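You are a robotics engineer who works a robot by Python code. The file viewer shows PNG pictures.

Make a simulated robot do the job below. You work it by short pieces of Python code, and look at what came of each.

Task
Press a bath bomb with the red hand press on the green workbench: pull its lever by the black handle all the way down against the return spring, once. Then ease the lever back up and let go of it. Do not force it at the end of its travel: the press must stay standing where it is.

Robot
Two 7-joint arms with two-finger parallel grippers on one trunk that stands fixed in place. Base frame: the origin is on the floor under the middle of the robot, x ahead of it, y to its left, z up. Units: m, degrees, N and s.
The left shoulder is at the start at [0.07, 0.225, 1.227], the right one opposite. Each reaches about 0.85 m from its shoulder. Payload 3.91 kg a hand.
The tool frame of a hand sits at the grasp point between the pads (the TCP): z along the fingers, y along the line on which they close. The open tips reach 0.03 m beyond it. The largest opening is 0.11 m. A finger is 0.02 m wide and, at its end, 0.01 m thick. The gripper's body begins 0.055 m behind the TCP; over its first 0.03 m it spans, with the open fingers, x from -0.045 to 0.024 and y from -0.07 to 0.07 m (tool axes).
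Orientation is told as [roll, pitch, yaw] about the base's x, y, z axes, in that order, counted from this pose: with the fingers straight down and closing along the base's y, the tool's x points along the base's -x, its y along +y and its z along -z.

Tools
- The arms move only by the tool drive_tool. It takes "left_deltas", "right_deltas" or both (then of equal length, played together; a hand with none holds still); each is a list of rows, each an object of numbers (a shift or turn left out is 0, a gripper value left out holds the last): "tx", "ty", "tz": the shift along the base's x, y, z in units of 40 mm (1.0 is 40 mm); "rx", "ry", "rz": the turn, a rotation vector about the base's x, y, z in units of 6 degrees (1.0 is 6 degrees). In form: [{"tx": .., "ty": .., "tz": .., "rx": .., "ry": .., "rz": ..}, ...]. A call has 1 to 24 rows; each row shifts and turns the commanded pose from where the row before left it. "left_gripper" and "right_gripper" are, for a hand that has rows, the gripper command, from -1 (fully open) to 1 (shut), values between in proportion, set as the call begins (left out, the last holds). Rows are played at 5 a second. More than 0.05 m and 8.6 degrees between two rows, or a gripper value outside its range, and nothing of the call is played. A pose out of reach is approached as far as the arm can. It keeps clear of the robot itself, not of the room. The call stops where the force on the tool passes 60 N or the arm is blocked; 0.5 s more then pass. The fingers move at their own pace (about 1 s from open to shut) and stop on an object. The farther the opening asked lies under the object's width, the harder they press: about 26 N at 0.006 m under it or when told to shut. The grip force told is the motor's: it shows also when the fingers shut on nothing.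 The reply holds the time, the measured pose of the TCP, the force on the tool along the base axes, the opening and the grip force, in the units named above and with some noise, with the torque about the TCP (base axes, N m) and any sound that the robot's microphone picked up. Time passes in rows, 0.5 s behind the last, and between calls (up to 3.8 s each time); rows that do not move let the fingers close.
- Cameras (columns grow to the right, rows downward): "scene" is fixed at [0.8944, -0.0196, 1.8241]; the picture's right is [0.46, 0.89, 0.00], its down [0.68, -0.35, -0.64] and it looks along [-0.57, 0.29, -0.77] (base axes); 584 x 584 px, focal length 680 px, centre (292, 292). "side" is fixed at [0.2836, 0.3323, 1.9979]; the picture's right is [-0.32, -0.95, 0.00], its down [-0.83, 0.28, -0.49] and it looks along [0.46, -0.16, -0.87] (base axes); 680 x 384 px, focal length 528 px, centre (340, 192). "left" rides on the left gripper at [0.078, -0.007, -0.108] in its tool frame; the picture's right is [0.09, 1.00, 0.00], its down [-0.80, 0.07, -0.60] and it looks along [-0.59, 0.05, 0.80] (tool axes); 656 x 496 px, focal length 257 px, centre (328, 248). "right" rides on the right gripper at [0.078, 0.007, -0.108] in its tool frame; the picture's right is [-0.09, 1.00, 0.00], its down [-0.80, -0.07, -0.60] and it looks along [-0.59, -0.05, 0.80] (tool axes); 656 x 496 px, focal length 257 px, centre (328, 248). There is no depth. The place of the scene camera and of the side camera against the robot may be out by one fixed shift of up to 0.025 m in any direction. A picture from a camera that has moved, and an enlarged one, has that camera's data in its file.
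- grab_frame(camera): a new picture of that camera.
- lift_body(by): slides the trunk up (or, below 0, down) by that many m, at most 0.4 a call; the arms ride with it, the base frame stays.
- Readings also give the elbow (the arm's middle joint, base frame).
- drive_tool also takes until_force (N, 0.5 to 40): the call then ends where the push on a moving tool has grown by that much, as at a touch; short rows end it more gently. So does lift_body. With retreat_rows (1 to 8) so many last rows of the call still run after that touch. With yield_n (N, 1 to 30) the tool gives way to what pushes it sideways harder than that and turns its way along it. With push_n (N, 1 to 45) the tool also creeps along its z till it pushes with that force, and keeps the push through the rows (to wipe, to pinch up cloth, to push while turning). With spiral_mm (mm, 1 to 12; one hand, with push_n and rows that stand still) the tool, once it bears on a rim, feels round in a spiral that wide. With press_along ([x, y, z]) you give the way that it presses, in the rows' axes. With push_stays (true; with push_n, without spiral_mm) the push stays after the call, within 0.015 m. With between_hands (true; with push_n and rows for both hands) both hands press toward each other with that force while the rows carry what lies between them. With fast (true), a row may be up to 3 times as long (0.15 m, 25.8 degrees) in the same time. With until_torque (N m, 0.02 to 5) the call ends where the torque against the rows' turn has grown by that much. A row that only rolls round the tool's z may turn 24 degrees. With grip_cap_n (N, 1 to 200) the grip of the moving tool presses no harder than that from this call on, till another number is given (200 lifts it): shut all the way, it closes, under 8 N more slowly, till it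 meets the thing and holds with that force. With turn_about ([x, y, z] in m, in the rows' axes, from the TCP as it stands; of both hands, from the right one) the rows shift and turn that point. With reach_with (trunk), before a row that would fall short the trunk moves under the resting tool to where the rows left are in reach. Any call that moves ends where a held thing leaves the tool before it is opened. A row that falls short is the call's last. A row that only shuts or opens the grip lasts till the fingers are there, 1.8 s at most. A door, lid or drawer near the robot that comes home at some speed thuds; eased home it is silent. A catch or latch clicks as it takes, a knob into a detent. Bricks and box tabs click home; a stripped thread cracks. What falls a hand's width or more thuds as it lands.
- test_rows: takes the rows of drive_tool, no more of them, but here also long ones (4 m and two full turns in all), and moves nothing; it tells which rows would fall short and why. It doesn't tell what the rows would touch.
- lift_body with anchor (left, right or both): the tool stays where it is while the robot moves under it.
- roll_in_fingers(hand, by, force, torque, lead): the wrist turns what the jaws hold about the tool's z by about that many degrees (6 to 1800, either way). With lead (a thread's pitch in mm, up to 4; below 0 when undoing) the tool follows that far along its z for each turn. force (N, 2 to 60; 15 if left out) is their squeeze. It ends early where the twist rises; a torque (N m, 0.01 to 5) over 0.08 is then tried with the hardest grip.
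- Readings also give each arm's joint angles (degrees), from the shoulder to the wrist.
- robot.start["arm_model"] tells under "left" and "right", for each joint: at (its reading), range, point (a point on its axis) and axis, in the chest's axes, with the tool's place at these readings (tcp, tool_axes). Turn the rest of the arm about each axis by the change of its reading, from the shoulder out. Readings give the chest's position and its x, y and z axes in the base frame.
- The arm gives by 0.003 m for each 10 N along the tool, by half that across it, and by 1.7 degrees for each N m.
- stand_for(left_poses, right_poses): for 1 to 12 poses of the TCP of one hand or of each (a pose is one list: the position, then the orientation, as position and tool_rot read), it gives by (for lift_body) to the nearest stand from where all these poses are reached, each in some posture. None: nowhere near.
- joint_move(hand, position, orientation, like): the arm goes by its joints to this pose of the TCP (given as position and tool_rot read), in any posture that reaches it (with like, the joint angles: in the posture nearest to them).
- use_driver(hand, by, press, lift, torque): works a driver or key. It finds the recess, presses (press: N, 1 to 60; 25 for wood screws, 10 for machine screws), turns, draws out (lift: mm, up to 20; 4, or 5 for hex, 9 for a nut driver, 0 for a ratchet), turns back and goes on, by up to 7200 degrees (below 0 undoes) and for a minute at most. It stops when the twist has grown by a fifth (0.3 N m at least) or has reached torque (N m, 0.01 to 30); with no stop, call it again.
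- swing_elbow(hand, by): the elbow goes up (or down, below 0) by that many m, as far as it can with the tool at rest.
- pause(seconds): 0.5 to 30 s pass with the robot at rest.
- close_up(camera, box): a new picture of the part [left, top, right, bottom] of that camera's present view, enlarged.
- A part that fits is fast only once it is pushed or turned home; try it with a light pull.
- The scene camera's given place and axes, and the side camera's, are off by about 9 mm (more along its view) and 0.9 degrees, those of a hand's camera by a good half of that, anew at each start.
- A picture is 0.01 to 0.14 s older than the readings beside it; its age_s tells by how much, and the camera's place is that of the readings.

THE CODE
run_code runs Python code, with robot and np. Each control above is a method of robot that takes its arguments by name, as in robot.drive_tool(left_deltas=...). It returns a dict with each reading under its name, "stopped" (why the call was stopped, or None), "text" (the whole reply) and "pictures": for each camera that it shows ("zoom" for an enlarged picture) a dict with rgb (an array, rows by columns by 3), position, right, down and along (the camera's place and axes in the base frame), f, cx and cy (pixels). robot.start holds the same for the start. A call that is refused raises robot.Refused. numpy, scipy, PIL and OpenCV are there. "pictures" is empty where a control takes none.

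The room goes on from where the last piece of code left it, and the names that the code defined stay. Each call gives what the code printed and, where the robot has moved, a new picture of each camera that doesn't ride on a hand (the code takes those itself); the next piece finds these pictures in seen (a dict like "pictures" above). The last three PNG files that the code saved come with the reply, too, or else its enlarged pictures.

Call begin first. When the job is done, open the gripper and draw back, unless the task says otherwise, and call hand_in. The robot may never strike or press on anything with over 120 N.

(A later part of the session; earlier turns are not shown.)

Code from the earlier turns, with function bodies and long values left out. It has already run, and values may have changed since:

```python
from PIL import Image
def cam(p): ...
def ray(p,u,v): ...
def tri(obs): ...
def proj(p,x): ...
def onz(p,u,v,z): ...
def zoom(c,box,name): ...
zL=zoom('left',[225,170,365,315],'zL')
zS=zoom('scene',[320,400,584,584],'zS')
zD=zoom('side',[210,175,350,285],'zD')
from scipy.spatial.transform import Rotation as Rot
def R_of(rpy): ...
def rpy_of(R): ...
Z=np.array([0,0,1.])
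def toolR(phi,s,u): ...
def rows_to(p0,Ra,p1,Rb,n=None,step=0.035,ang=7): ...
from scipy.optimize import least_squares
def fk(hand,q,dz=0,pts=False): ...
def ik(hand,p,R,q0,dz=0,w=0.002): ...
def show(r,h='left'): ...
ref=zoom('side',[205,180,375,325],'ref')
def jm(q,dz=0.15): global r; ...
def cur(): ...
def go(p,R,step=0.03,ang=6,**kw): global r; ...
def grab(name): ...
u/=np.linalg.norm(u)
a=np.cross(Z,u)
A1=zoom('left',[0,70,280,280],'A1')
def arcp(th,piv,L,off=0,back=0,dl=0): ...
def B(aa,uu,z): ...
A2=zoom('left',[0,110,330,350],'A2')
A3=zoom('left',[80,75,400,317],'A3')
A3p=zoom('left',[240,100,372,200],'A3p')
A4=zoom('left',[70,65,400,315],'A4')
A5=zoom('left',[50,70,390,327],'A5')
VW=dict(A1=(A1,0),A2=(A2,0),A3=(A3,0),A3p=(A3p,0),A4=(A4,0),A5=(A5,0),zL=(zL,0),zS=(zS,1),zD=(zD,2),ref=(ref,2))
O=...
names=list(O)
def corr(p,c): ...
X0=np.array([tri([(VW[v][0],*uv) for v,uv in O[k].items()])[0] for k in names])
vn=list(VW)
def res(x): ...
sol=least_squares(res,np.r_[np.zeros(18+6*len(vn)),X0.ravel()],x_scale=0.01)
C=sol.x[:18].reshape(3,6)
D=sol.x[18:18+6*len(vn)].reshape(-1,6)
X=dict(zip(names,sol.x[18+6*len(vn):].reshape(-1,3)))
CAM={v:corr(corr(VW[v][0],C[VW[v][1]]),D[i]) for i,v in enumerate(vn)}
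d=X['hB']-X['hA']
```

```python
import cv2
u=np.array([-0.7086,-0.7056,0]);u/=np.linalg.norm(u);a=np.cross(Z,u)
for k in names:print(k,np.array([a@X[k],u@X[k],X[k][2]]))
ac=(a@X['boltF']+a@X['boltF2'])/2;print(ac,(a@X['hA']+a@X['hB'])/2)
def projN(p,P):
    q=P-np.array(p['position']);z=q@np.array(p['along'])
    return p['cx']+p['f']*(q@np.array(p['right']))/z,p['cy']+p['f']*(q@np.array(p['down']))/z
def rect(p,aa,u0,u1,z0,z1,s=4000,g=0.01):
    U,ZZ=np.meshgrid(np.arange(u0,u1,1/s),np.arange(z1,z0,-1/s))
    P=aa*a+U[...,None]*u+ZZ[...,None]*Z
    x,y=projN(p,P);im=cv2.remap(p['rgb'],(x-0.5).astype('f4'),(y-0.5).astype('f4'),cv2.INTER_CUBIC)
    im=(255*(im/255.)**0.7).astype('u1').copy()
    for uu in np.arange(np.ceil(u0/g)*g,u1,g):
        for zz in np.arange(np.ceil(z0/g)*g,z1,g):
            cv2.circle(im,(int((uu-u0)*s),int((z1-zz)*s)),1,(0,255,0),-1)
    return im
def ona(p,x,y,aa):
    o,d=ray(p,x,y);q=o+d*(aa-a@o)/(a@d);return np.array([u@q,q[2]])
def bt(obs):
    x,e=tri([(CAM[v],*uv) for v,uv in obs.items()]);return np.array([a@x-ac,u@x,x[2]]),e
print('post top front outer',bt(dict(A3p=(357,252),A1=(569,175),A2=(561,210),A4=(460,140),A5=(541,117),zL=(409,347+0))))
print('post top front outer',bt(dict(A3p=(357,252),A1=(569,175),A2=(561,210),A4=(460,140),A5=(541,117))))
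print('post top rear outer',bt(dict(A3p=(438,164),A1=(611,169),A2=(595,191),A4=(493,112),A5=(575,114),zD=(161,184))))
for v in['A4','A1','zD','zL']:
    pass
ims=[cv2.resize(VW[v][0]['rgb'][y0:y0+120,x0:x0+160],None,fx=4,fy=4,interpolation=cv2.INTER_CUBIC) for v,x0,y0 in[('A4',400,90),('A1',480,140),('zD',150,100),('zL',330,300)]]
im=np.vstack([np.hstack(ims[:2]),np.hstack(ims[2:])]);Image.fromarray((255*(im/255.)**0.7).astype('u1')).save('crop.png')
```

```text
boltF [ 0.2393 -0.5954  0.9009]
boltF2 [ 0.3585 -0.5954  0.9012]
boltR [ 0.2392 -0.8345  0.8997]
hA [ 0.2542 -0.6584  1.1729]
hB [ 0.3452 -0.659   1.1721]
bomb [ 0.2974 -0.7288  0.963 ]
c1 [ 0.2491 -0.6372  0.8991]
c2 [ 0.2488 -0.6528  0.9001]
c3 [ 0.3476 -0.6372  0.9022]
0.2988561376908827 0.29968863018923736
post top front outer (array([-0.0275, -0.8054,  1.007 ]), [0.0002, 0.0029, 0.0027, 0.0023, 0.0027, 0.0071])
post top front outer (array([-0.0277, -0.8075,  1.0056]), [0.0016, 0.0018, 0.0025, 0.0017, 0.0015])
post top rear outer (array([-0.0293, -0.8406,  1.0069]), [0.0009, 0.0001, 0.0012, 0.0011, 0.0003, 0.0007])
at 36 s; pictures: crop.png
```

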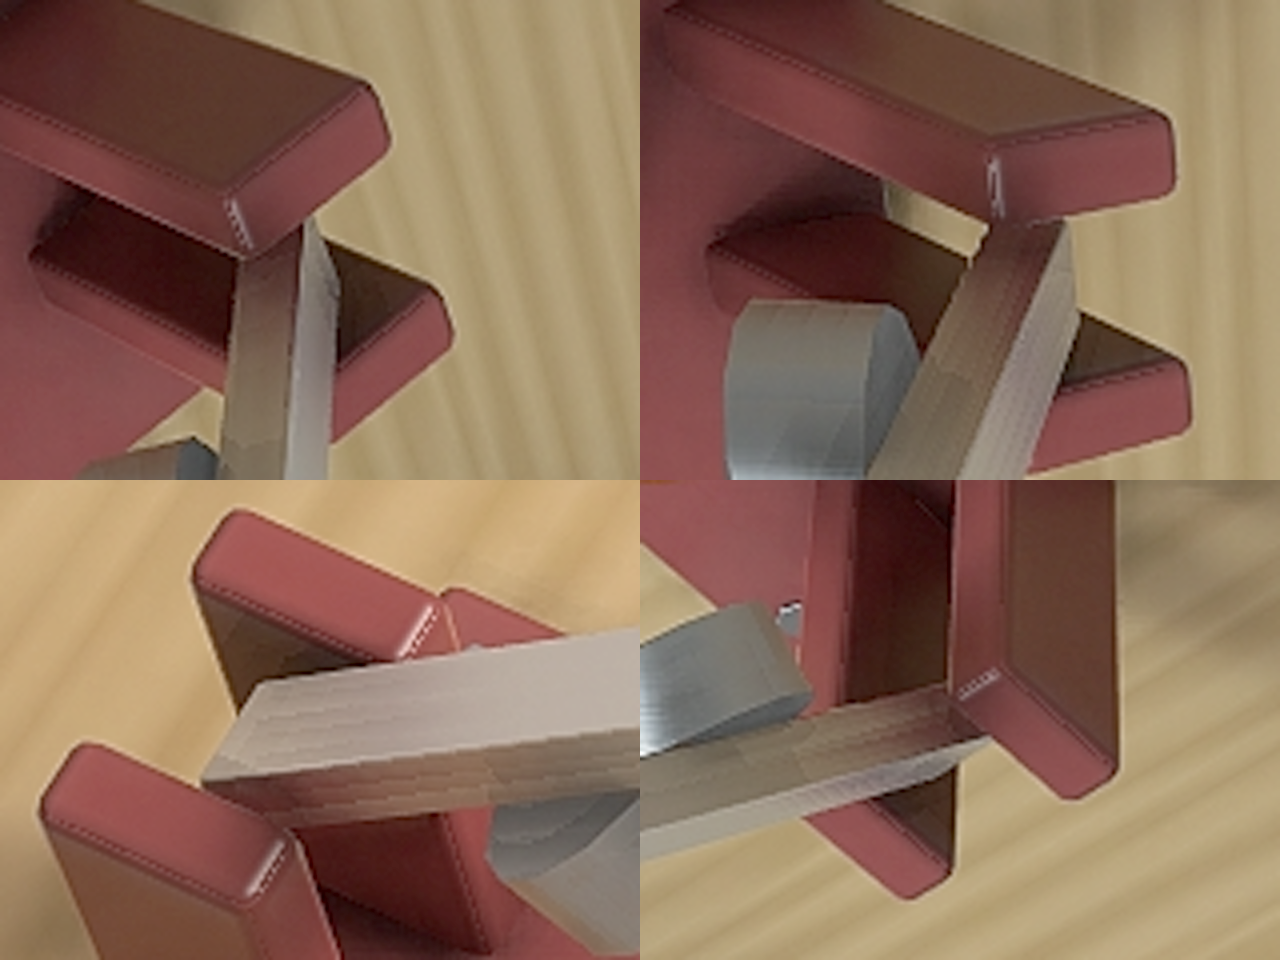

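```python
cn=bt(dict(A4=(400+305/4,90+220/4),A1=(480+(1064-640)/4,140+221/4),zD=(150+201/4,100+(781-480)/4)));print('near top corner',cn)
cf=bt(dict(A4=(400+339/4,90+272/4),A1=(480+(1079-640)/4,140+312/4),zD=(150+260/4,100+(683-480)/4)));print('far top corner',cf)
print('post front',bt(dict(A3p=(357,252),A4=(400+226/4,90+194/4),A1=(480+(992-640)/4,140+135/4),zD=(150+245/4,100+(905-480)/4),zL=(330+(1005-640)/4,300+(668-480)/4))))
ac=0.2992
ims=[]
for v in['A3','A4']:
    ims.append(rect(CAM[v],ac-0.011,-0.86,-0.62,0.93,1.2,s=2500))
Image.fromarray(np.hstack(ims)).save('rect.png')
```

```text
near top corner (array([-0.012 , -0.8237,  1.    ]), [0.0012, 0.0005, 0.0014])
far top corner (array([ 0.0074, -0.8293,  0.9926]), [0.0006, 0.0005, 0.001])
post front (array([-0.031 , -0.8043,  1.01  ]), [0.0013, 0.0001, 0.0008, 0.0008, 0.0007])
at 36 s; pictures: rect.png
```

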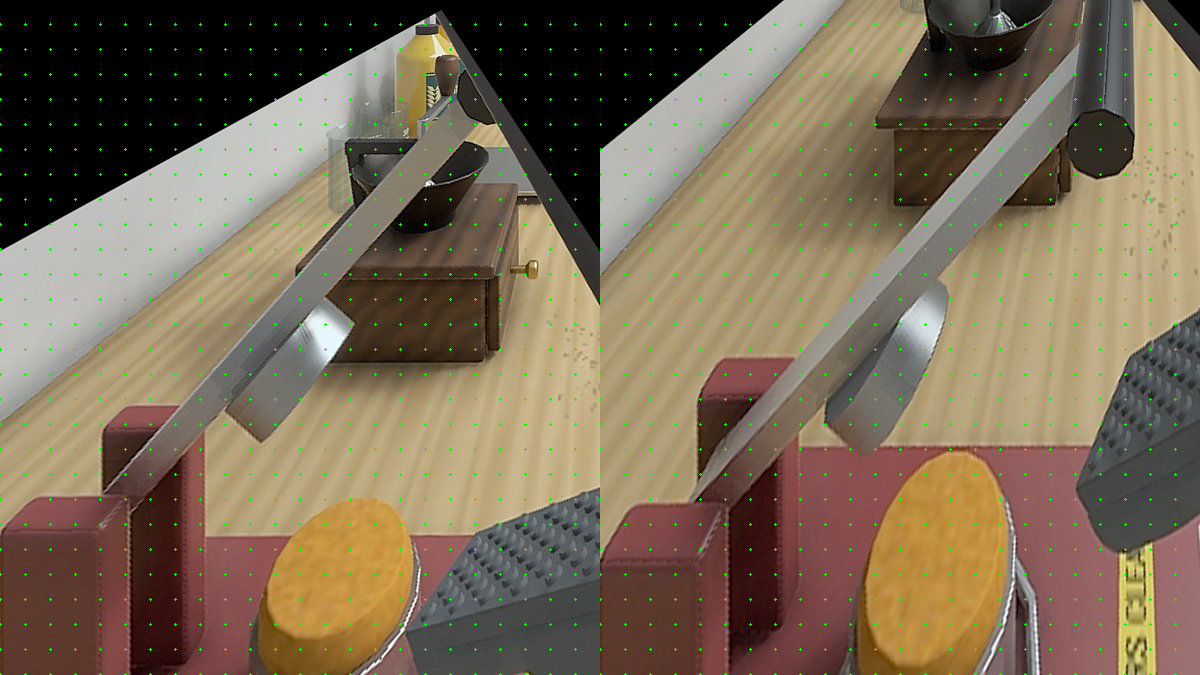

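```python
piv=B(ac,-0.8222,0.9925);hc=B(ac,-0.6587,1.1725)
L=np.linalg.norm(hc-piv);th0=np.degrees(np.arctan2((hc-piv)[2],(hc-piv)@u));print(L,th0)
DL=9
poses=[(arcp(th0-0.8,piv,L,0,0.065,DL),toolR(th0+DL,-1,u))]+[(arcp(th,piv,L,0,0.004,DL),toolR(th+DL,-1,u)) for th in(47,40,32,24,16,8,0,-8,0,8,16,24,32,40,47)]
rows=[];pp,RR=cur()
for i,(p_,R_) in enumerate(poses):
    rows+=rows_to(pp,RR,p_,R_,n=4 if i==0 else 1);pp,RR=p_,R_
print(robot.test_rows(left_deltas=rows)['text'])
go(*poses[0],step=0.015,left_gripper=-0.3)
r=robot.pause(seconds=0.8);show(r)
V6=grab('V6')
c=corr(V6,C[0]);print(proj(c,X['hA']),proj(c,X['hB']))
```

```text
0.24317123596346688 47.750085174912385
every row is in reach
{'stopped': None, 'clock': 37.6, 'left_position': [0.6515, 0.2257, 1.2254], 'left_tool_rot': [33.4, -0.2, -45.1], 'left_ft_force': [0.8, -0.2, 0.0], 'left_moment': [0.01, -0.01, 0.03], 'left_grip_width': 0.0722, 'left_gripper_force': 0.0, 'left_joint angles': [45.7, 16.4, -29.7, 87.1, 9.6, -107.3, -37.1], 'left_elbow': [0.2895, 0.2977, 1.2204], "left joints allow a turn about the tool's z of": [190.0, 0.0], 'chest position': [0.0053, -0.0005, 1.4074]}
{'stopped': None, 'clock': 38.4, 'left_position': [0.6492, 0.2266, 1.2252], 'left_tool_rot': [33.4, -0.3, -45.2], 'left_ft_force': [-0.1, 0.4, -0.7], 'left_mean force': [0.03, -0.1, 0.07], 'left_moment': [0.02, 0.01, -0.01], 'left_grip_width': 0.0722, 'left_gripper_force': 0.0, 'left_joint angles': [45.6, 16.5, -29.6, 87.3, 9.6, -107.4, -37.1], 'left_elbow': [0.2895, 0.2977, 1.2204], 'chest position': [0.0054, -0.0006, 1.4074]}
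[338.0565 128.9063] [324.8572 246.6372]
at 38 s; pictures: scene, side, V6.png
```

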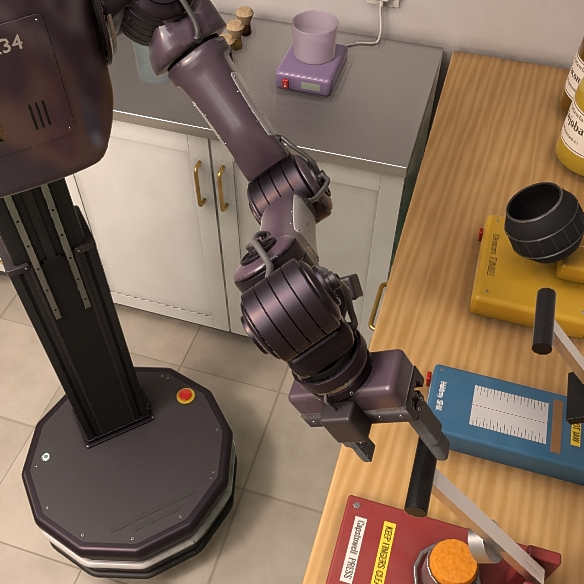

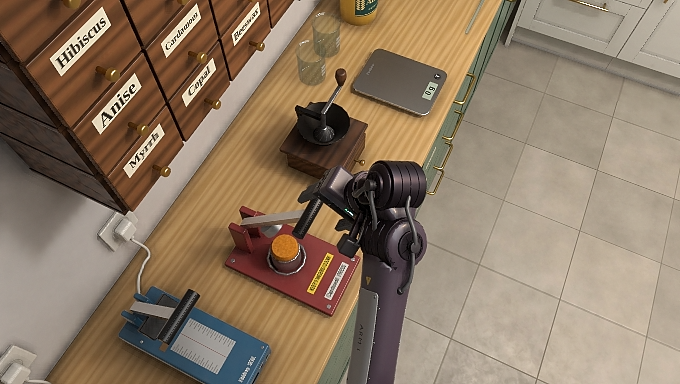

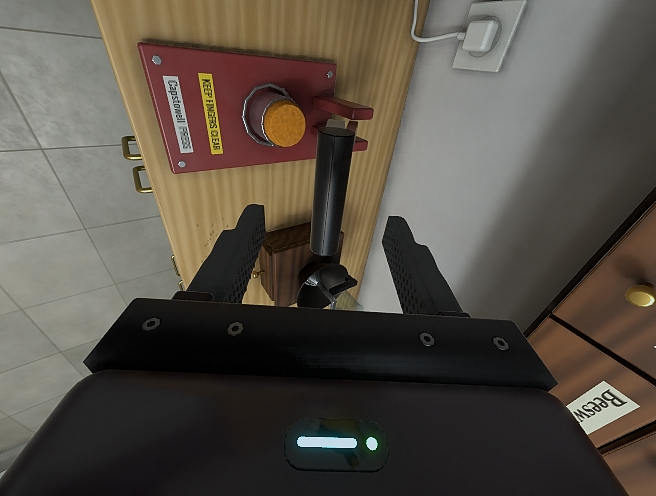

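```python
def goto(p,R,n_,**kw):
    global r
    r=robot.drive_tool(left_deltas=rows_to(*cur(),p,R,n=n_),**kw);show(r)
goto(arcp(th0-0.8,piv,L,0,0.003,DL),toolR(th0-0.8+DL,-1,u),8,until_force=4)
r=robot.pause(seconds=0.6);show(r)
p=robot.close_up(camera='left',box=[200,90,470,330])['pictures']['zoom'];A7=p
c=corr(p,C[0]);im=(255*(p['rgb']/255.)**0.6).astype('u1').copy()
pp,RR=cur();wd=r['left_grip_width']
for x in(-0.01,0.01):
    for y in(-wd/2,wd/2):
        cv2.circle(im,tuple(int(round(t)) for t in proj(c,pp+RR@[x,y,0.03])),2,(0,255,0),-1)
for e in(X['hA'],X['hB']):
    for t in np.linspace(0,2*np.pi,12,endpoint=False):
        cv2.circle(im,tuple(int(round(s)) for s in proj(c,e+0.013*(np.cos(t)*u+np.sin(t)*Z))),1,(255,0,0),-1)
Image.fromarray(im).save('chk.png')
print('handle in tool',RR.T@(hc-pp))
```

```text
{'stopped': None, 'clock': 41.5, 'left_position': [0.6754, 0.2487, 1.1714], 'left_tool_rot': [33.7, -0.1, -45.1], 'left_ft_force': [-0.6, -0.2, 0.4], 'left_moment': [-0.02, -0.04, 0.0], 'left_grip_width': 0.0722, 'left_gripper_force': 0.1, 'left_joint angles': [43.4, 16.3, -28.5, 79.4, 9.2, -97.6, -37.2], 'left_elbow': [0.2838, 0.3, 1.21], "left joints allow a turn about the tool's z of": [210.0, -10.0], 'chest position': [0.0055, -0.0005, 1.4074]}
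{'stopped': None, 'clock': 42.1, 'left_position': [0.6757, 0.2484, 1.1715], 'left_tool_rot': [33.7, -0.1, -45.1], 'left_ft_force': [0.4, -0.4, -0.7], 'left_mean force': [0.19, -0.38, 0.1], 'left_moment': [0.03, 0.02, 0.03], 'left_grip_width': 0.0722, 'left_gripper_force': 0.0, 'left_joint angles': [43.5, 16.3, -28.6, 79.4, 9.2, -97.6, -37.2], 'left_elbow': [0.2838, 0.3, 1.21], 'chest position': [0.0055, -0.0005, 1.4074]}
handle in tool [0.0016 0.0044 0.0017]
at 42 s; pictures: scene, side, chk.png
```

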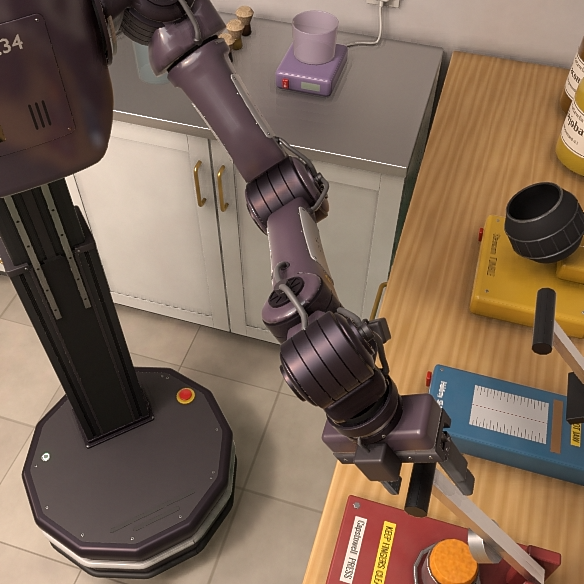

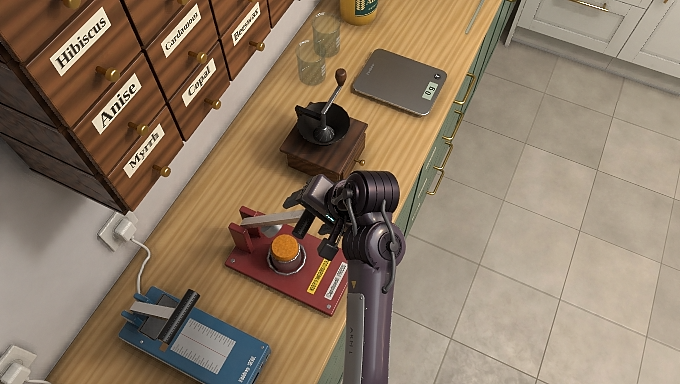

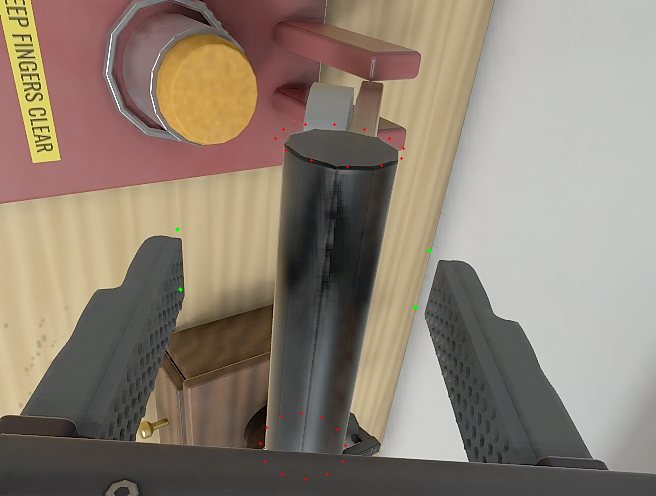

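```python
r=robot.drive_tool(left_deltas=[dict()]*3,left_gripper=0.3);show(r)
r=robot.drive_tool(left_deltas=[dict()]*7,left_gripper=1,grip_cap_n=24);show(r)
r=robot.pause(seconds=0.8);print(r['text'])
def state(r):
    pp=np.array(r['left_position']);RR=R_of(r['left_tool_rot']);d=pp-piv
    th=np.arctan2(d[2],d@u);er=np.cos(th)*u+np.sin(th)*Z;et=-np.sin(th)*u+np.cos(th)*Z
    F=np.array(r.get('left_mean force',r['left_ft_force']))
    zt=RR[:,2];phi=np.degrees(np.arctan2(-zt[2],-zt@u))
    print(f"t={r['clock']} th={np.degrees(th):.2f} R={d@er:.4f} a={d@a:.4f} phi={phi:.1f} Ft={F@et:.2f} Fr={F@er:.2f} Fa={F@a:.2f} M={r['left_moment']} w={r['left_grip_width']} g={r['left_gripper_force']} stop={r['stopped']}",[l for l in r['text'].split('\n') if 'sound' in l or 'heard' in l or 'micro' in l or 'reach' in l])
    return np.degrees(th),d@er,F@et,F@er,F@a
state(r)
V=grab('V7')
```

```text
{'stopped': None, 'clock': 43.2, 'left_position': [0.6758, 0.2482, 1.1716], 'left_tool_rot': [33.7, -0.1, -45.1], 'left_ft_force': [0.3, -0.4, -0.2], 'left_mean force': [-0.11, 0.0, -0.03], 'left_moment': [-0.02, 0.01, -0.04], 'left_grip_width': 0.0388, 'left_gripper_force': 0.0, 'left_joint angles': [43.5, 16.2, -28.6, 79.3, 9.2, -97.6, -37.2], 'left_elbow': [0.2838, 0.3, 1.21], "left joints allow a turn about the tool's z of": [210.0, -10.0], 'chest position': [0.0054, -0.0005, 1.4074]}
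{'stopped': None, 'clock': 45.2, 'left_position': [0.6768, 0.2484, 1.1716], 'left_tool_rot': [33.6, 0.0, -45.1], 'left_ft_force': [0.0, 0.0, 0.6], 'left_mean force': [0.74, 0.68, 0.62], 'left_moment': [-0.05, 0.01, 0.0], 'left_grip_width': 0.0236, 'left_gripper_force': 25.4, 'left_joint angles': [43.6, 16.2, -28.5, 79.2, 9.1, -97.7, -37.2], 'left_elbow': [0.2844, 0.2992, 1.2118], "left joints allow a turn about the tool's z of": [210.0, -10.0], 'chest position': [0.0056, -0.0004, 1.4074]}
clock: 46.0
left_position: [0.6769, 0.2485, 1.1716]
left_tool_rot: [33.6, 0.0, -45.1]
left_ft_force: [-0.1, 2.0, 1.2]
left_mean force: [1.1, 0.17, 0.73]
left_moment: [-0.13, -0.04, -0.08]
left_grip_width: 0.0236
left_gripper_force: 26.2
left_joint angles: [43.6, 16.2, -28.5, 79.2, 9.1, -97.7, -37.2]
left_elbow: [0.2844, 0.2992, 1.2118]
right_position: [0.305, -0.062, 1.5859]
right_tool_rot: [-0.1, 0.1, 0.1]
right_ft_force: [0.2, -0.4, 0.1]
right_mean force: [-0.11, -0.02, -0.29]
right_moment: [0.02, 0.01, -0.01]
right_grip_width: 0.1101
right_gripper_force: 0.0
right_joint angles: [168.3, 22.5, -127.8, 91.1, 68.5, 114.9, -61.4]
right_elbow: [0.1392, -0.3244, 1.6835]
trunk travel left (down, up): [-0.902, 0.038]
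chest position: [0.0056, -0.0004, 1.4074]
chest axes: [[1.0, 0.0, -0.004], [0.0, 1.0, -0.0004], [0.004, 0.0004, 1.0]]
t=46.0 th=46.97 R=0.2450 a=0.0023 phi=56.4 Ft=1.16 Fr=-0.08 Fa=0.66 M=[-0.13, -0.04, -0.08] w=0.0236 g=26.2 stop=None []
at 46 s; pictures: scene, side, V7.png
```

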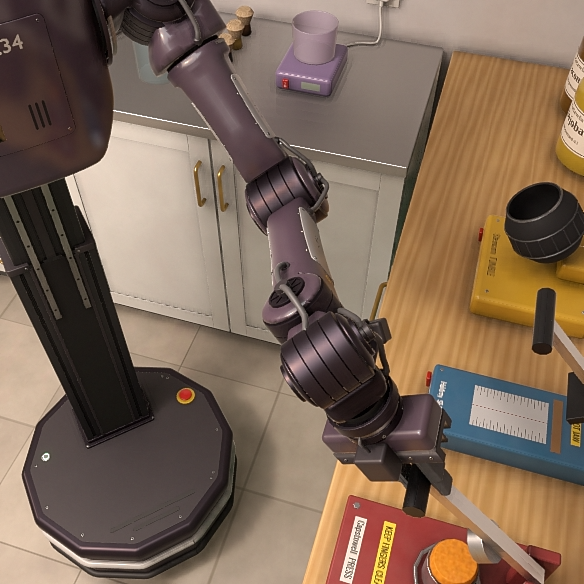

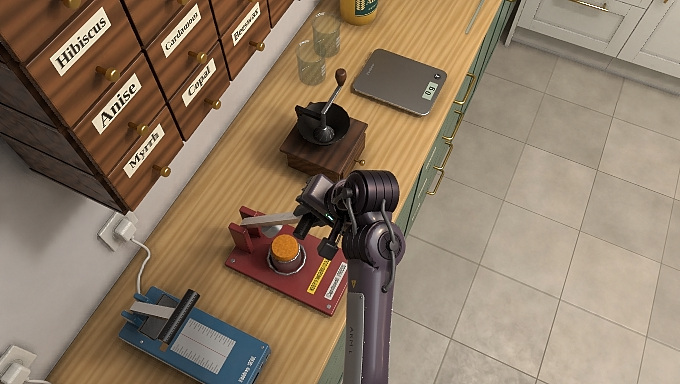

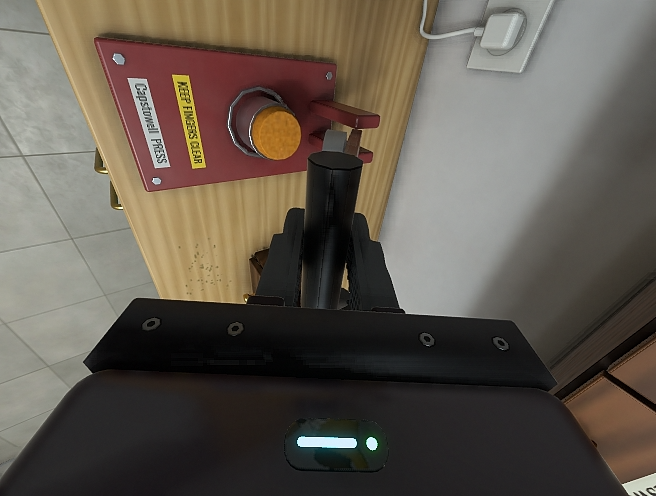

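```python
LOG=[]
S=state(r)
def step(dth,nrow,uf=5,kr=0.00022,ka=0.00008):
    global r,S
    th,R_,Ft,Fr,Fa=S
    dr=float(np.clip(Fr*kr,-0.0015,0.0015));da=float(np.clip(Fa*ka,-0.001,0.001))
    rows=[];prev=arcp(th,piv,R_)
    for i in range(1,nrow+1):
        f=i/nrow;q=arcp(th+dth*f,piv,R_+dr*f,da*f);t=(q-prev)/0.04;prev=q
        rv=-a*dth/nrow/6
        rows.append(dict(tx=float(t[0]),ty=float(t[1]),tz=float(t[2]),rx=float(rv[0]),ry=float(rv[1]),rz=float(rv[2])))
    r1=robot.drive_tool(left_deltas=rows,until_force=uf)
    extra=[l for l in r1['text'].split('\n') if not l.startswith(('left_','right_','clock','chest','trunk','left joints'))]
    if r1['stopped'] or extra: print('  >>',r1['stopped'],extra)
    r=robot.pause(seconds=0.5);S=state(r);LOG.append(S)
    return r1['stopped']
# sign check of the turn
Rn=Rot.from_rotvec(np.radians(-a*(-5))).as_matrix()@toolR(50,-1,u);print(np.abs(Rn-toolR(45,-1,u)).max())
assert np.abs(Rn-toolR(45,-1,u)).max()<1e-6
for d_ in(-2,-3,-4,-4,-4):
    if step(d_,4) or abs(S[3])>5:break
V=grab('V8')
```

```text
t=46.0 th=46.97 R=0.2450 a=0.0023 phi=56.4 Ft=1.16 Fr=-0.08 Fa=0.66 M=[-0.13, -0.04, -0.08] w=0.0236 g=26.2 stop=None []
1.1102230246251565e-16
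t=47.8 th=45.02 R=0.2453 a=0.0026 phi=54.3 Ft=1.34 Fr=-0.45 Fa=2.43 M=[-0.23, -0.1, -0.03] w=0.0236 g=25.7 stop=None []
t=49.6 th=41.72 R=0.2452 a=0.0017 phi=51.1 Ft=2.10 Fr=0.24 Fa=1.74 M=[0.11, -0.02, 0.2] w=0.0236 g=26.2 stop=None []
t=51.5 th=37.91 R=0.2464 a=0.0016 phi=47.2 Ft=1.85 Fr=1.08 Fa=0.40 M=[-0.11, 0.08, -0.17] w=0.0236 g=26.1 stop=None []
t=53.3 th=33.94 R=0.2454 a=0.0028 phi=43.1 Ft=2.51 Fr=0.50 Fa=1.36 M=[0.15, -0.28, 0.01] w=0.0236 g=26.0 stop=None []
t=54.9 th=30.19 R=0.2456 a=0.0024 phi=39.2 Ft=2.42 Fr=0.91 Fa=-0.52 M=[0.11, -0.28, 0.02] w=0.0236 g=25.6 stop=None []
at 55 s; pictures: scene, side, V8.png
```

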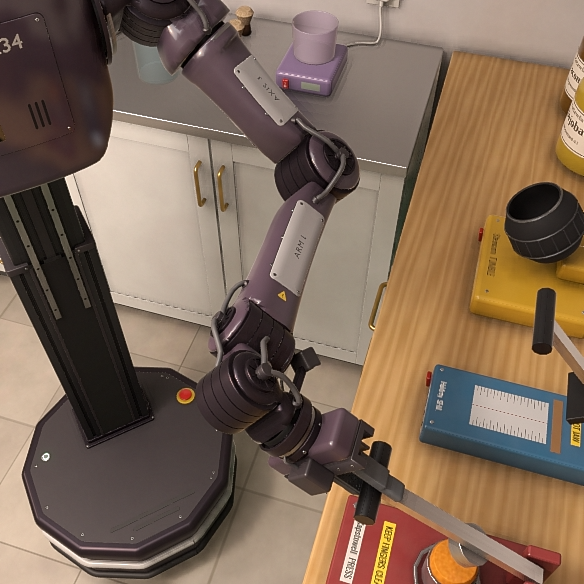

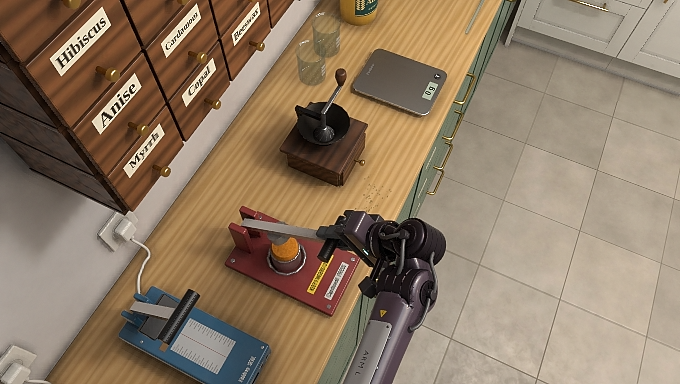

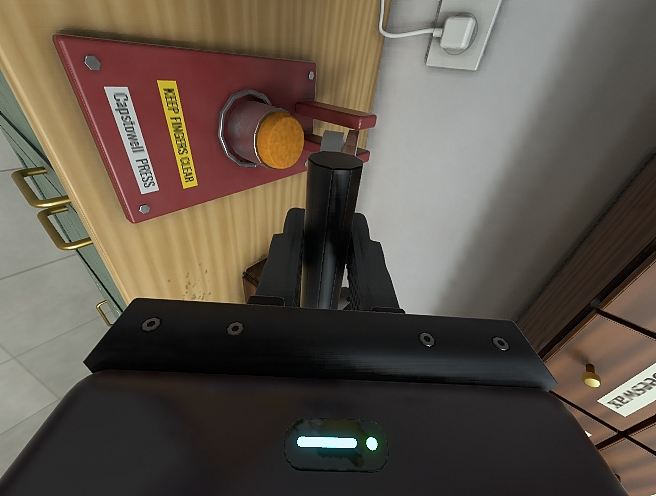

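```python
for d_ in(-4,-4,-4,-4,-3,-3):
    if step(d_,4) or abs(S[3])>5 or S[2]>9:break
V=grab('V9')
zz=zoom('side',[205,180,375,325],'s9')
```

```text
t=56.7 th=25.98 R=0.2467 a=0.0026 phi=35.1 Ft=2.23 Fr=1.43 Fa=-0.20 M=[-0.22, 0.18, -0.03] w=0.0236 g=25.6 stop=None []
t=58.8 th=21.89 R=0.2468 a=0.0018 phi=31.0 Ft=2.64 Fr=1.37 Fa=-0.38 M=[-0.05, -0.12, -0.07] w=0.0236 g=25.6 stop=None []
t=60.8 th=18.28 R=0.2471 a=0.0022 phi=27.0 Ft=3.26 Fr=1.50 Fa=-0.12 M=[0.1, -0.07, 0.05] w=0.0236 g=26.0 stop=None []
t=62.6 th=14.20 R=0.2483 a=0.0024 phi=23.0 Ft=3.48 Fr=-0.42 Fa=0.89 M=[0.06, -0.13, 0.06] w=0.0236 g=25.8 stop=None []
t=64.3 th=11.26 R=0.2478 a=0.0029 phi=20.1 Ft=3.69 Fr=0.99 Fa=-0.42 M=[-0.06, -0.1, -0.12] w=0.0236 g=26.5 stop=None []
t=66.1 th=8.32 R=0.2482 a=0.0022 phi=17.0 Ft=3.90 Fr=1.44 Fa=-0.73 M=[-0.04, -0.19, -0.02] w=0.0236 g=25.9 stop=None []
s9 (384, 680, 3) {'position': array([0.2836, 0.3323, 1.9979]), 'right': array([-0.3205, -0.9472,  0.    ]), 'down': array([-0.8276,  0.28  , -0.4865]), 'along': array([ 0.4609, -0.156 , -0.8737]), 'f': 1397.0, 'cx': 472.4, 'cy': 31.8, 'age_s': 0.061}
at 66 s; pictures: scene, side, V9.png, s9.png
```

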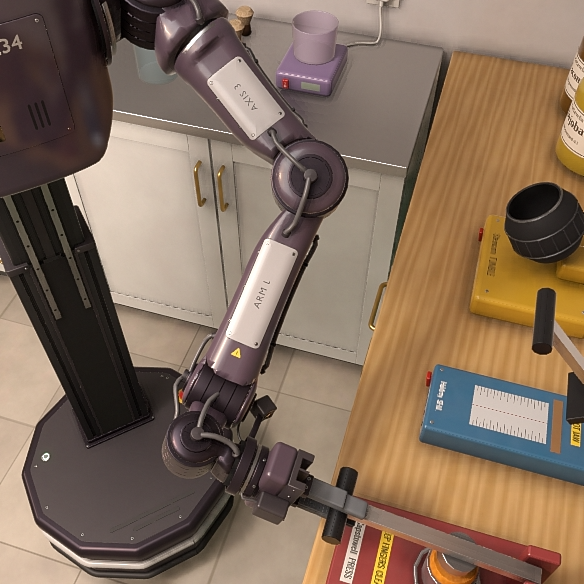

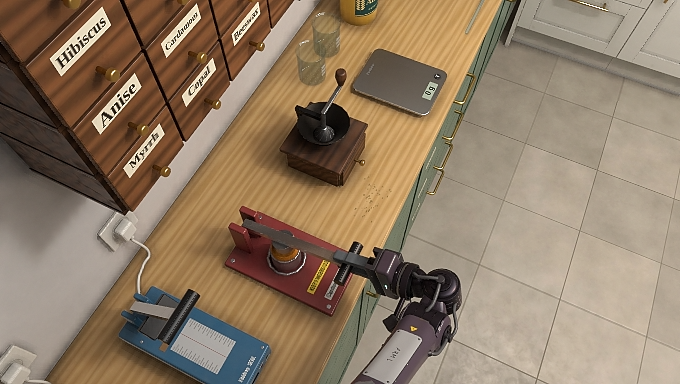

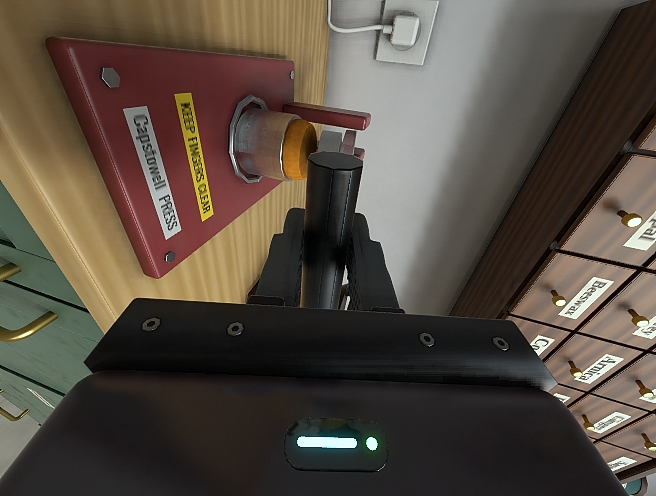

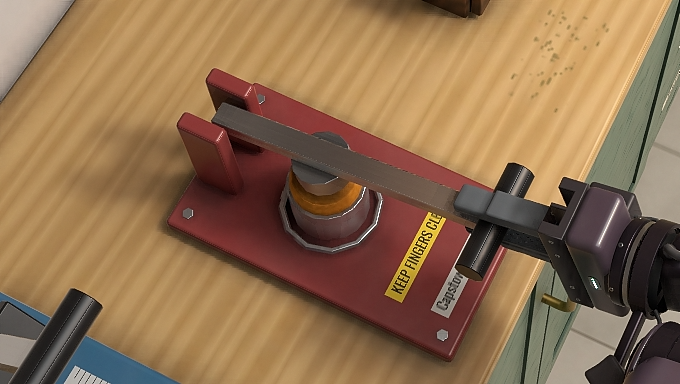

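```python
for d_ in(-2,-2,-1.5,-1.5,-1.5,-1.5):
    f0=S[2]
    if step(d_,6,uf=3) or abs(S[3])>5 or S[2]>f0+2:break
z1=zoom('left',[200,60,420,226],'z10')
```

```text
t=68.1 th=6.30 R=0.2479 a=0.0017 phi=15.1 Ft=3.59 Fr=-0.02 Fa=-0.04 M=[-0.03, 0.13, 0.18] w=0.0236 g=26.4 stop=None []
t=70.1 th=4.13 R=0.2484 a=0.0020 phi=13.0 Ft=3.99 Fr=0.60 Fa=-1.39 M=[-0.02, -0.06, -0.02] w=0.0236 g=26.0 stop=None []
t=72.3 th=2.67 R=0.2486 a=0.0034 phi=11.4 Ft=3.97 Fr=0.54 Fa=-0.38 M=[-0.05, -0.12, -0.01] w=0.0236 g=25.9 stop=None []
t=74.2 th=1.10 R=0.2494 a=0.0017 phi=10.1 Ft=3.98 Fr=0.78 Fa=0.67 M=[-0.06, -0.04, 0.22] w=0.0236 g=26.0 stop=None []
  >> stopped in row 4 (left hand): the force on the tool changed by as much as was asked; the commanded pose now lies on the row's line, as far along as the tool got ["stopped in row 4 (left hand): the force on the tool changed by as much as was asked; the commanded pose now lies on the row's line, as far along as the tool got"]
t=76.1 th=0.58 R=0.2488 a=0.0028 phi=9.6 Ft=3.49 Fr=0.33 Fa=-0.92 M=[-0.13, 0.06, 0.01] w=0.0236 g=26.2 stop=None []
z10 (496, 656, 3) {'position': array([0.488 , 0.1681, 1.0058]), 'right': array([0.0548, 0.1765, 0.9827]), 'down': array([ 0.1641, -0.9725,  0.1655]), 'along': array([ 0.9849,  0.1522, -0.0823]), 'f': 766.5, 'cx': 381.7, 'cy': 561.1, 'age_s': 0.022}
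at 76 s; pictures: scene, side, z10.png
```

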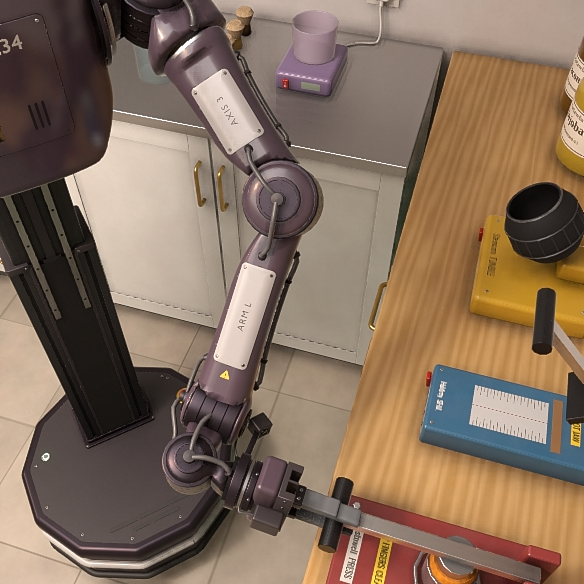

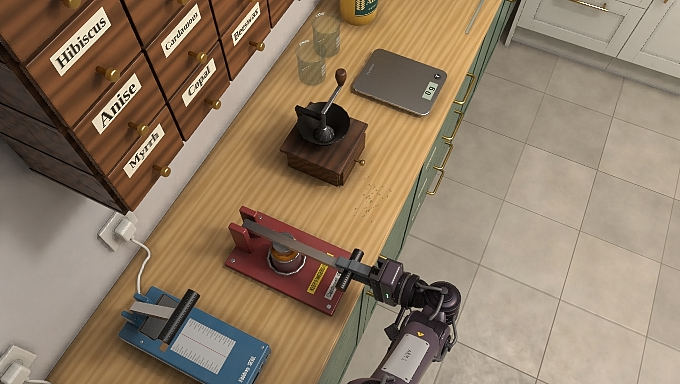

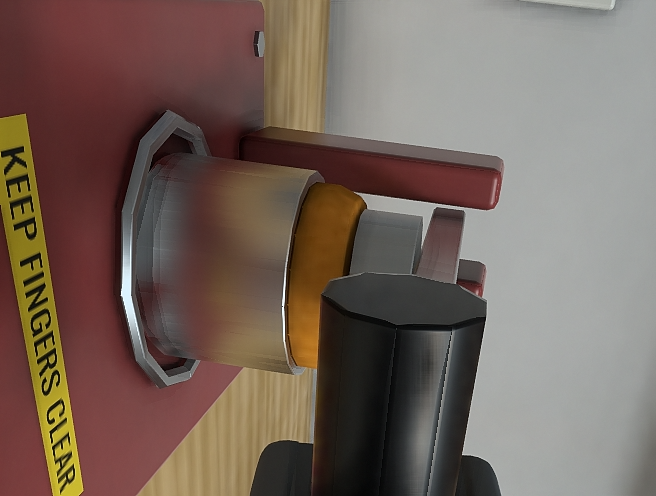

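```python
for d_ in(-0.3,-0.25,-0.25,-0.25):
    if step(d_,3,uf=6) or abs(S[3])>5 or S[2]>9:break
z1=zoom('left',[200,60,420,226],'z11')
zz=zoom('side',[205,180,375,325],'s11')
```

```text
t=77.4 th=0.48 R=0.2486 a=0.0024 phi=9.6 Ft=5.01 Fr=0.36 Fa=-1.02 M=[-0.22, 0.12, 0.0] w=0.0236 g=25.9 stop=None []
t=78.9 th=0.41 R=0.2485 a=0.0024 phi=8.7 Ft=8.37 Fr=0.76 Fa=-0.99 M=[-0.22, 0.05, -0.06] w=0.0236 g=25.9 stop=None []
t=80.2 th=0.53 R=0.2482 a=0.0021 phi=8.7 Ft=10.24 Fr=1.42 Fa=-1.22 M=[-0.2, 0.05, -0.03] w=0.0236 g=25.4 stop=None []
z11 (496, 656, 3) {'position': array([0.4878, 0.1673, 1.0035]), 'right': array([0.0445, 0.1668, 0.985 ]), 'down': array([ 0.164 , -0.9738,  0.1575]), 'along': array([ 0.9855,  0.1544, -0.0707]), 'f': 766.5, 'cx': 381.7, 'cy': 561.1, 'age_s': 0.052}
s11 (384, 680, 3) {'position': array([0.2836, 0.3323, 1.9979]), 'right': array([-0.3205, -0.9472,  0.    ]), 'down': array([-0.8276,  0.28  , -0.4865]), 'along': array([ 0.4609, -0.156 , -0.8737]), 'f': 1397.0, 'cx': 472.4, 'cy': 31.8, 'age_s': 0.095}
at 80 s; pictures: scene, side, z11.png, s11.png
```

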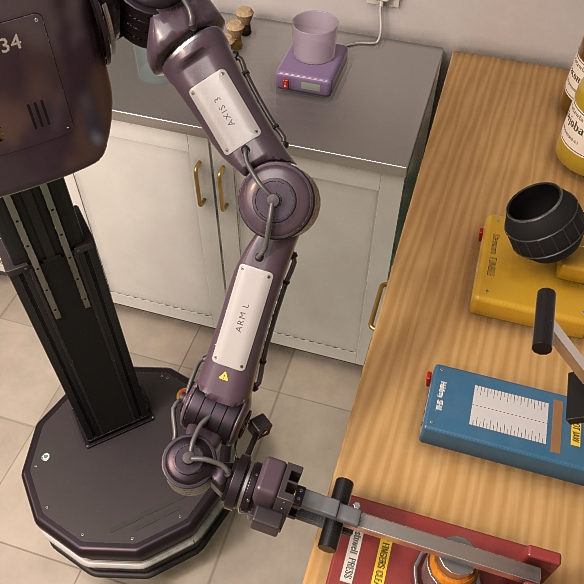

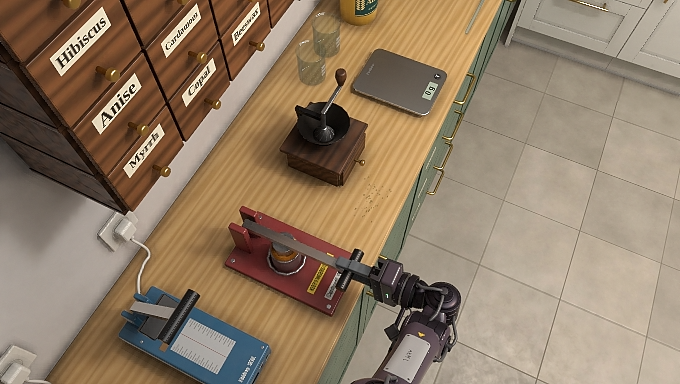

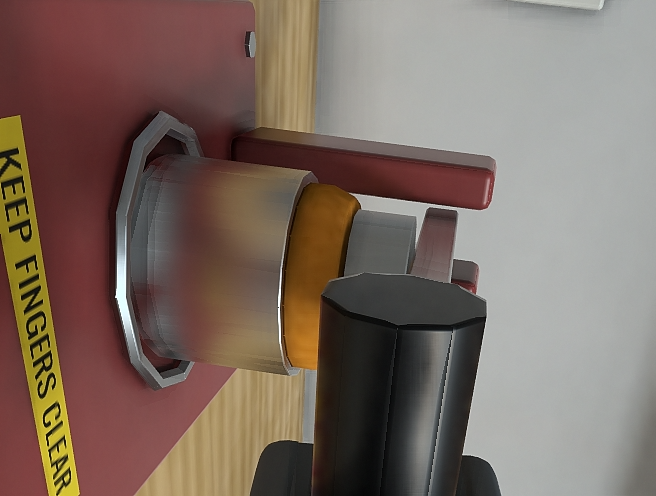

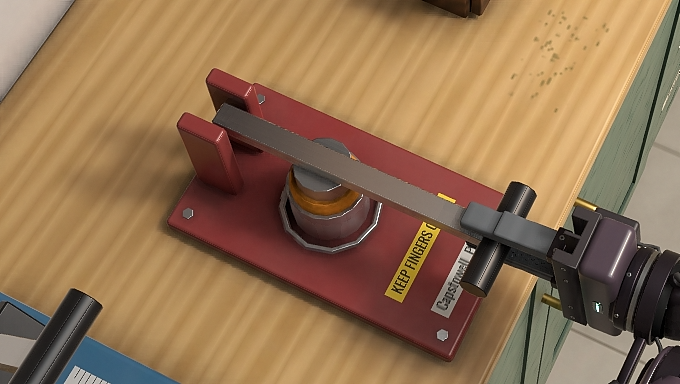

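```python
def snap(): return robot.close_up(camera='scene',box=[310,470,410,570])['pictures']['zoom']
b0=snap()
for d_ in(-0.25,-0.25):
    if step(d_,3,uf=6) or abs(S[3])>5 or S[2]>14:break
b1=snap()
Image.fromarray(np.hstack([b0['rgb'],b1['rgb']])).save('cmp.png')
g0,g1=[cv2.cvtColor(b['rgb'],cv2.COLOR_RGB2GRAY).astype('f4') for b in(b0,b1)]
for nm,(x0,y0,x1,y1) in dict(handle_end=(20,370,200,510),bar=(330,250,560,420),label=(330,420,560,580)).items():
    print(nm,cv2.phaseCorrelate(g0[y0:y1,x0:x1].copy(),g1[y0:y1,x0:x1].copy(),cv2.createHanningWindow((x1-x0,y1-y0),cv2.CV_32F)))
print(b0['f'],proj(b0,arcp(0,piv,L))-proj(b0,arcp(-1,piv,L)))
```

```text
t=81.8 th=0.51 R=0.2482 a=0.0022 phi=8.4 Ft=12.87 Fr=-0.47 Fa=0.27 M=[-0.1, 0.11, 0.07] w=0.0236 g=26.0 stop=None []
t=83.3 th=0.42 R=0.2481 a=0.0021 phi=7.8 Ft=17.57 Fr=0.98 Fa=-0.51 M=[-0.09, 0.07, -0.08] w=0.0236 g=26.3 stop=None []
handle_end ((-0.09758895910462684, 0.6171500207381797), 0.9678089882120674)
bar ((21.048153852792765, 8.745519994590595), -0.00519756211174859)
label ((0.012943869754266757, -0.0214996813507895), 0.9814079186320305)
3968.5 [ 1.0067 -7.8423]
at 83 s; pictures: scene, side, cmp.png
```

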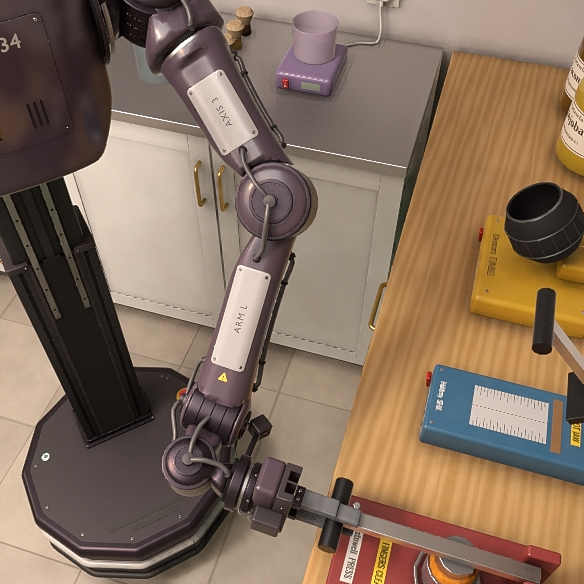

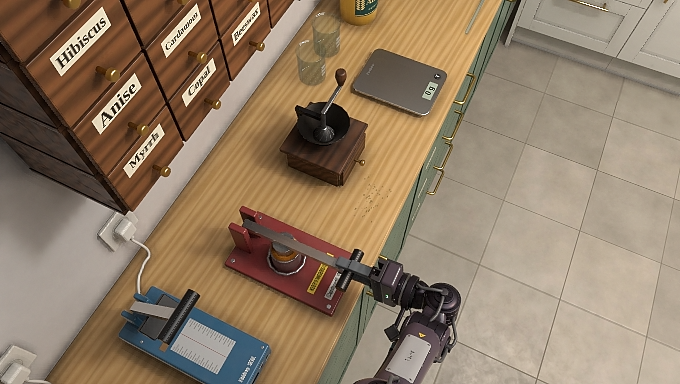

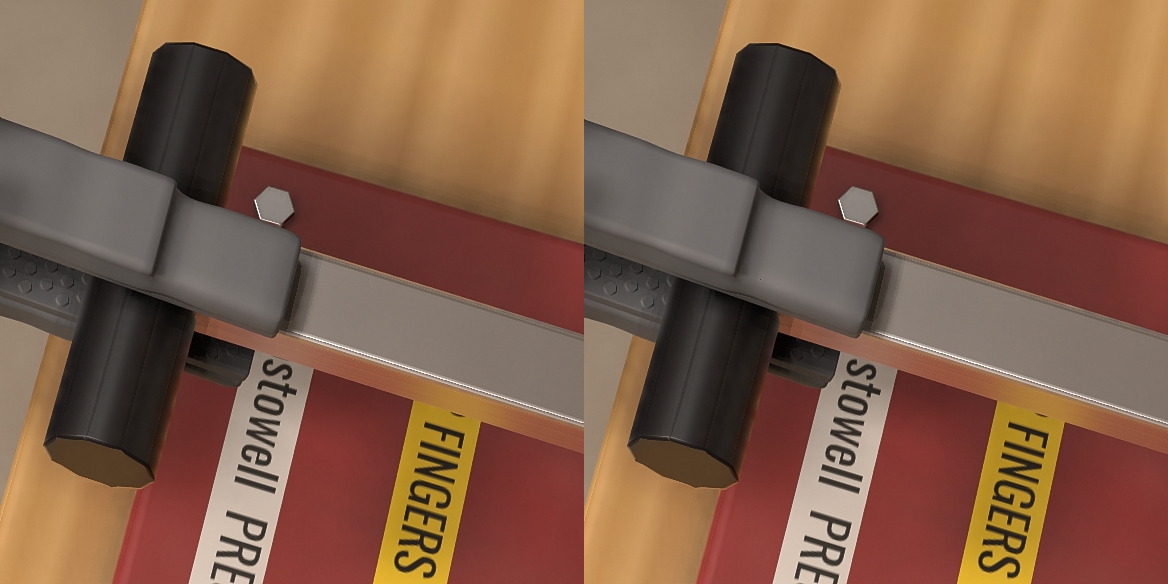

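```python
def up(dth,nrow,uf=None,kr=0.00022,ka=0.00008):
    global r,S
    th,R_,Ft,Fr,Fa=S
    dr=float(np.clip(Fr*kr,-0.0015,0.0015))-0.00008*dth;da=float(np.clip(Fa*ka,-0.001,0.001))
    rows=[];prev=arcp(th,piv,R_)
    for i in range(1,nrow+1):
        f=i/nrow;q=arcp(th+dth*f,piv,R_+dr*f,da*f);t=(q-prev)/0.04;prev=q
        rv=-a*dth/nrow/6
        rows.append(dict(tx=float(t[0]),ty=float(t[1]),tz=float(t[2]),rx=float(rv[0]),ry=float(rv[1]),rz=float(rv[2])))
    r1=robot.drive_tool(left_deltas=rows,**({'until_force':uf} if uf else {}))
    extra=[l for l in r1['text'].split('\n') if not l.startswith(('left_','right_','clock','chest','trunk','left joints'))]
    if r1['stopped'] or extra: print('  >>',r1['stopped'],extra)
    r=robot.pause(seconds=0.5);S=state(r);LOG.append(S)
    return r1['stopped']
up(2,6)
while S[0]<40:
    if up(min(4,41-S[0]),5,uf=6) or abs(S[3])>5 or S[2]<-2:break
V=grab('V12')
```

```text
t=85.2 th=1.27 R=0.2487 a=0.0025 phi=9.5 Ft=4.54 Fr=-1.01 Fa=1.66 M=[0.04, -0.23, 0.01] w=0.0236 g=26.0 stop=None []
t=87.4 th=5.56 R=0.2486 a=0.0025 phi=13.7 Ft=3.74 Fr=-1.23 Fa=2.20 M=[-0.01, 0.01, -0.01] w=0.0236 g=26.3 stop=None []
t=89.4 th=9.09 R=0.2474 a=0.0017 phi=17.7 Ft=3.37 Fr=0.30 Fa=0.05 M=[0.02, -0.01, -0.03] w=0.0236 g=26.5 stop=None []
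t=91.5 th=13.30 R=0.2474 a=0.0018 phi=21.9 Ft=3.11 Fr=-0.56 Fa=0.55 M=[-0.04, -0.09, -0.18] w=0.0236 g=26.0 stop=None []
t=93.5 th=17.25 R=0.2476 a=0.0021 phi=26.0 Ft=2.45 Fr=0.61 Fa=0.01 M=[-0.1, 0.06, 0.01] w=0.0236 g=25.7 stop=None []
t=95.7 th=21.39 R=0.2478 a=0.0024 phi=30.1 Ft=2.51 Fr=0.05 Fa=1.72 M=[-0.05, 0.05, 0.29] w=0.0236 g=26.1 stop=None []
t=97.7 th=25.11 R=0.2453 a=0.0021 phi=33.8 Ft=2.30 Fr=-0.11 Fa=1.06 M=[-0.15, 0.27, 0.05] w=0.0236 g=25.9 stop=None []
t=100.0 th=29.73 R=0.2469 a=0.0021 phi=37.9 Ft=1.97 Fr=-1.02 Fa=1.32 M=[0.17, 0.0, 0.03] w=0.0236 g=26.1 stop=None []
t=102.0 th=33.27 R=0.2452 a=0.0021 phi=42.0 Ft=2.08 Fr=1.15 Fa=1.39 M=[0.13, -0.05, 0.18] w=0.0236 g=26.1 stop=None []
t=103.9 th=37.43 R=0.2453 a=0.0024 phi=45.8 Ft=2.22 Fr=2.62 Fa=-1.48 M=[-0.13, -0.22, -0.07] w=0.0236 g=25.7 stop=None []
t=105.9 th=40.88 R=0.2461 a=0.0026 phi=49.4 Ft=1.89 Fr=0.04 Fa=-0.43 M=[-0.15, -0.13, -0.03] w=0.0236 g=25.9 stop=None []
at 106 s; pictures: scene, side, V12.png
```

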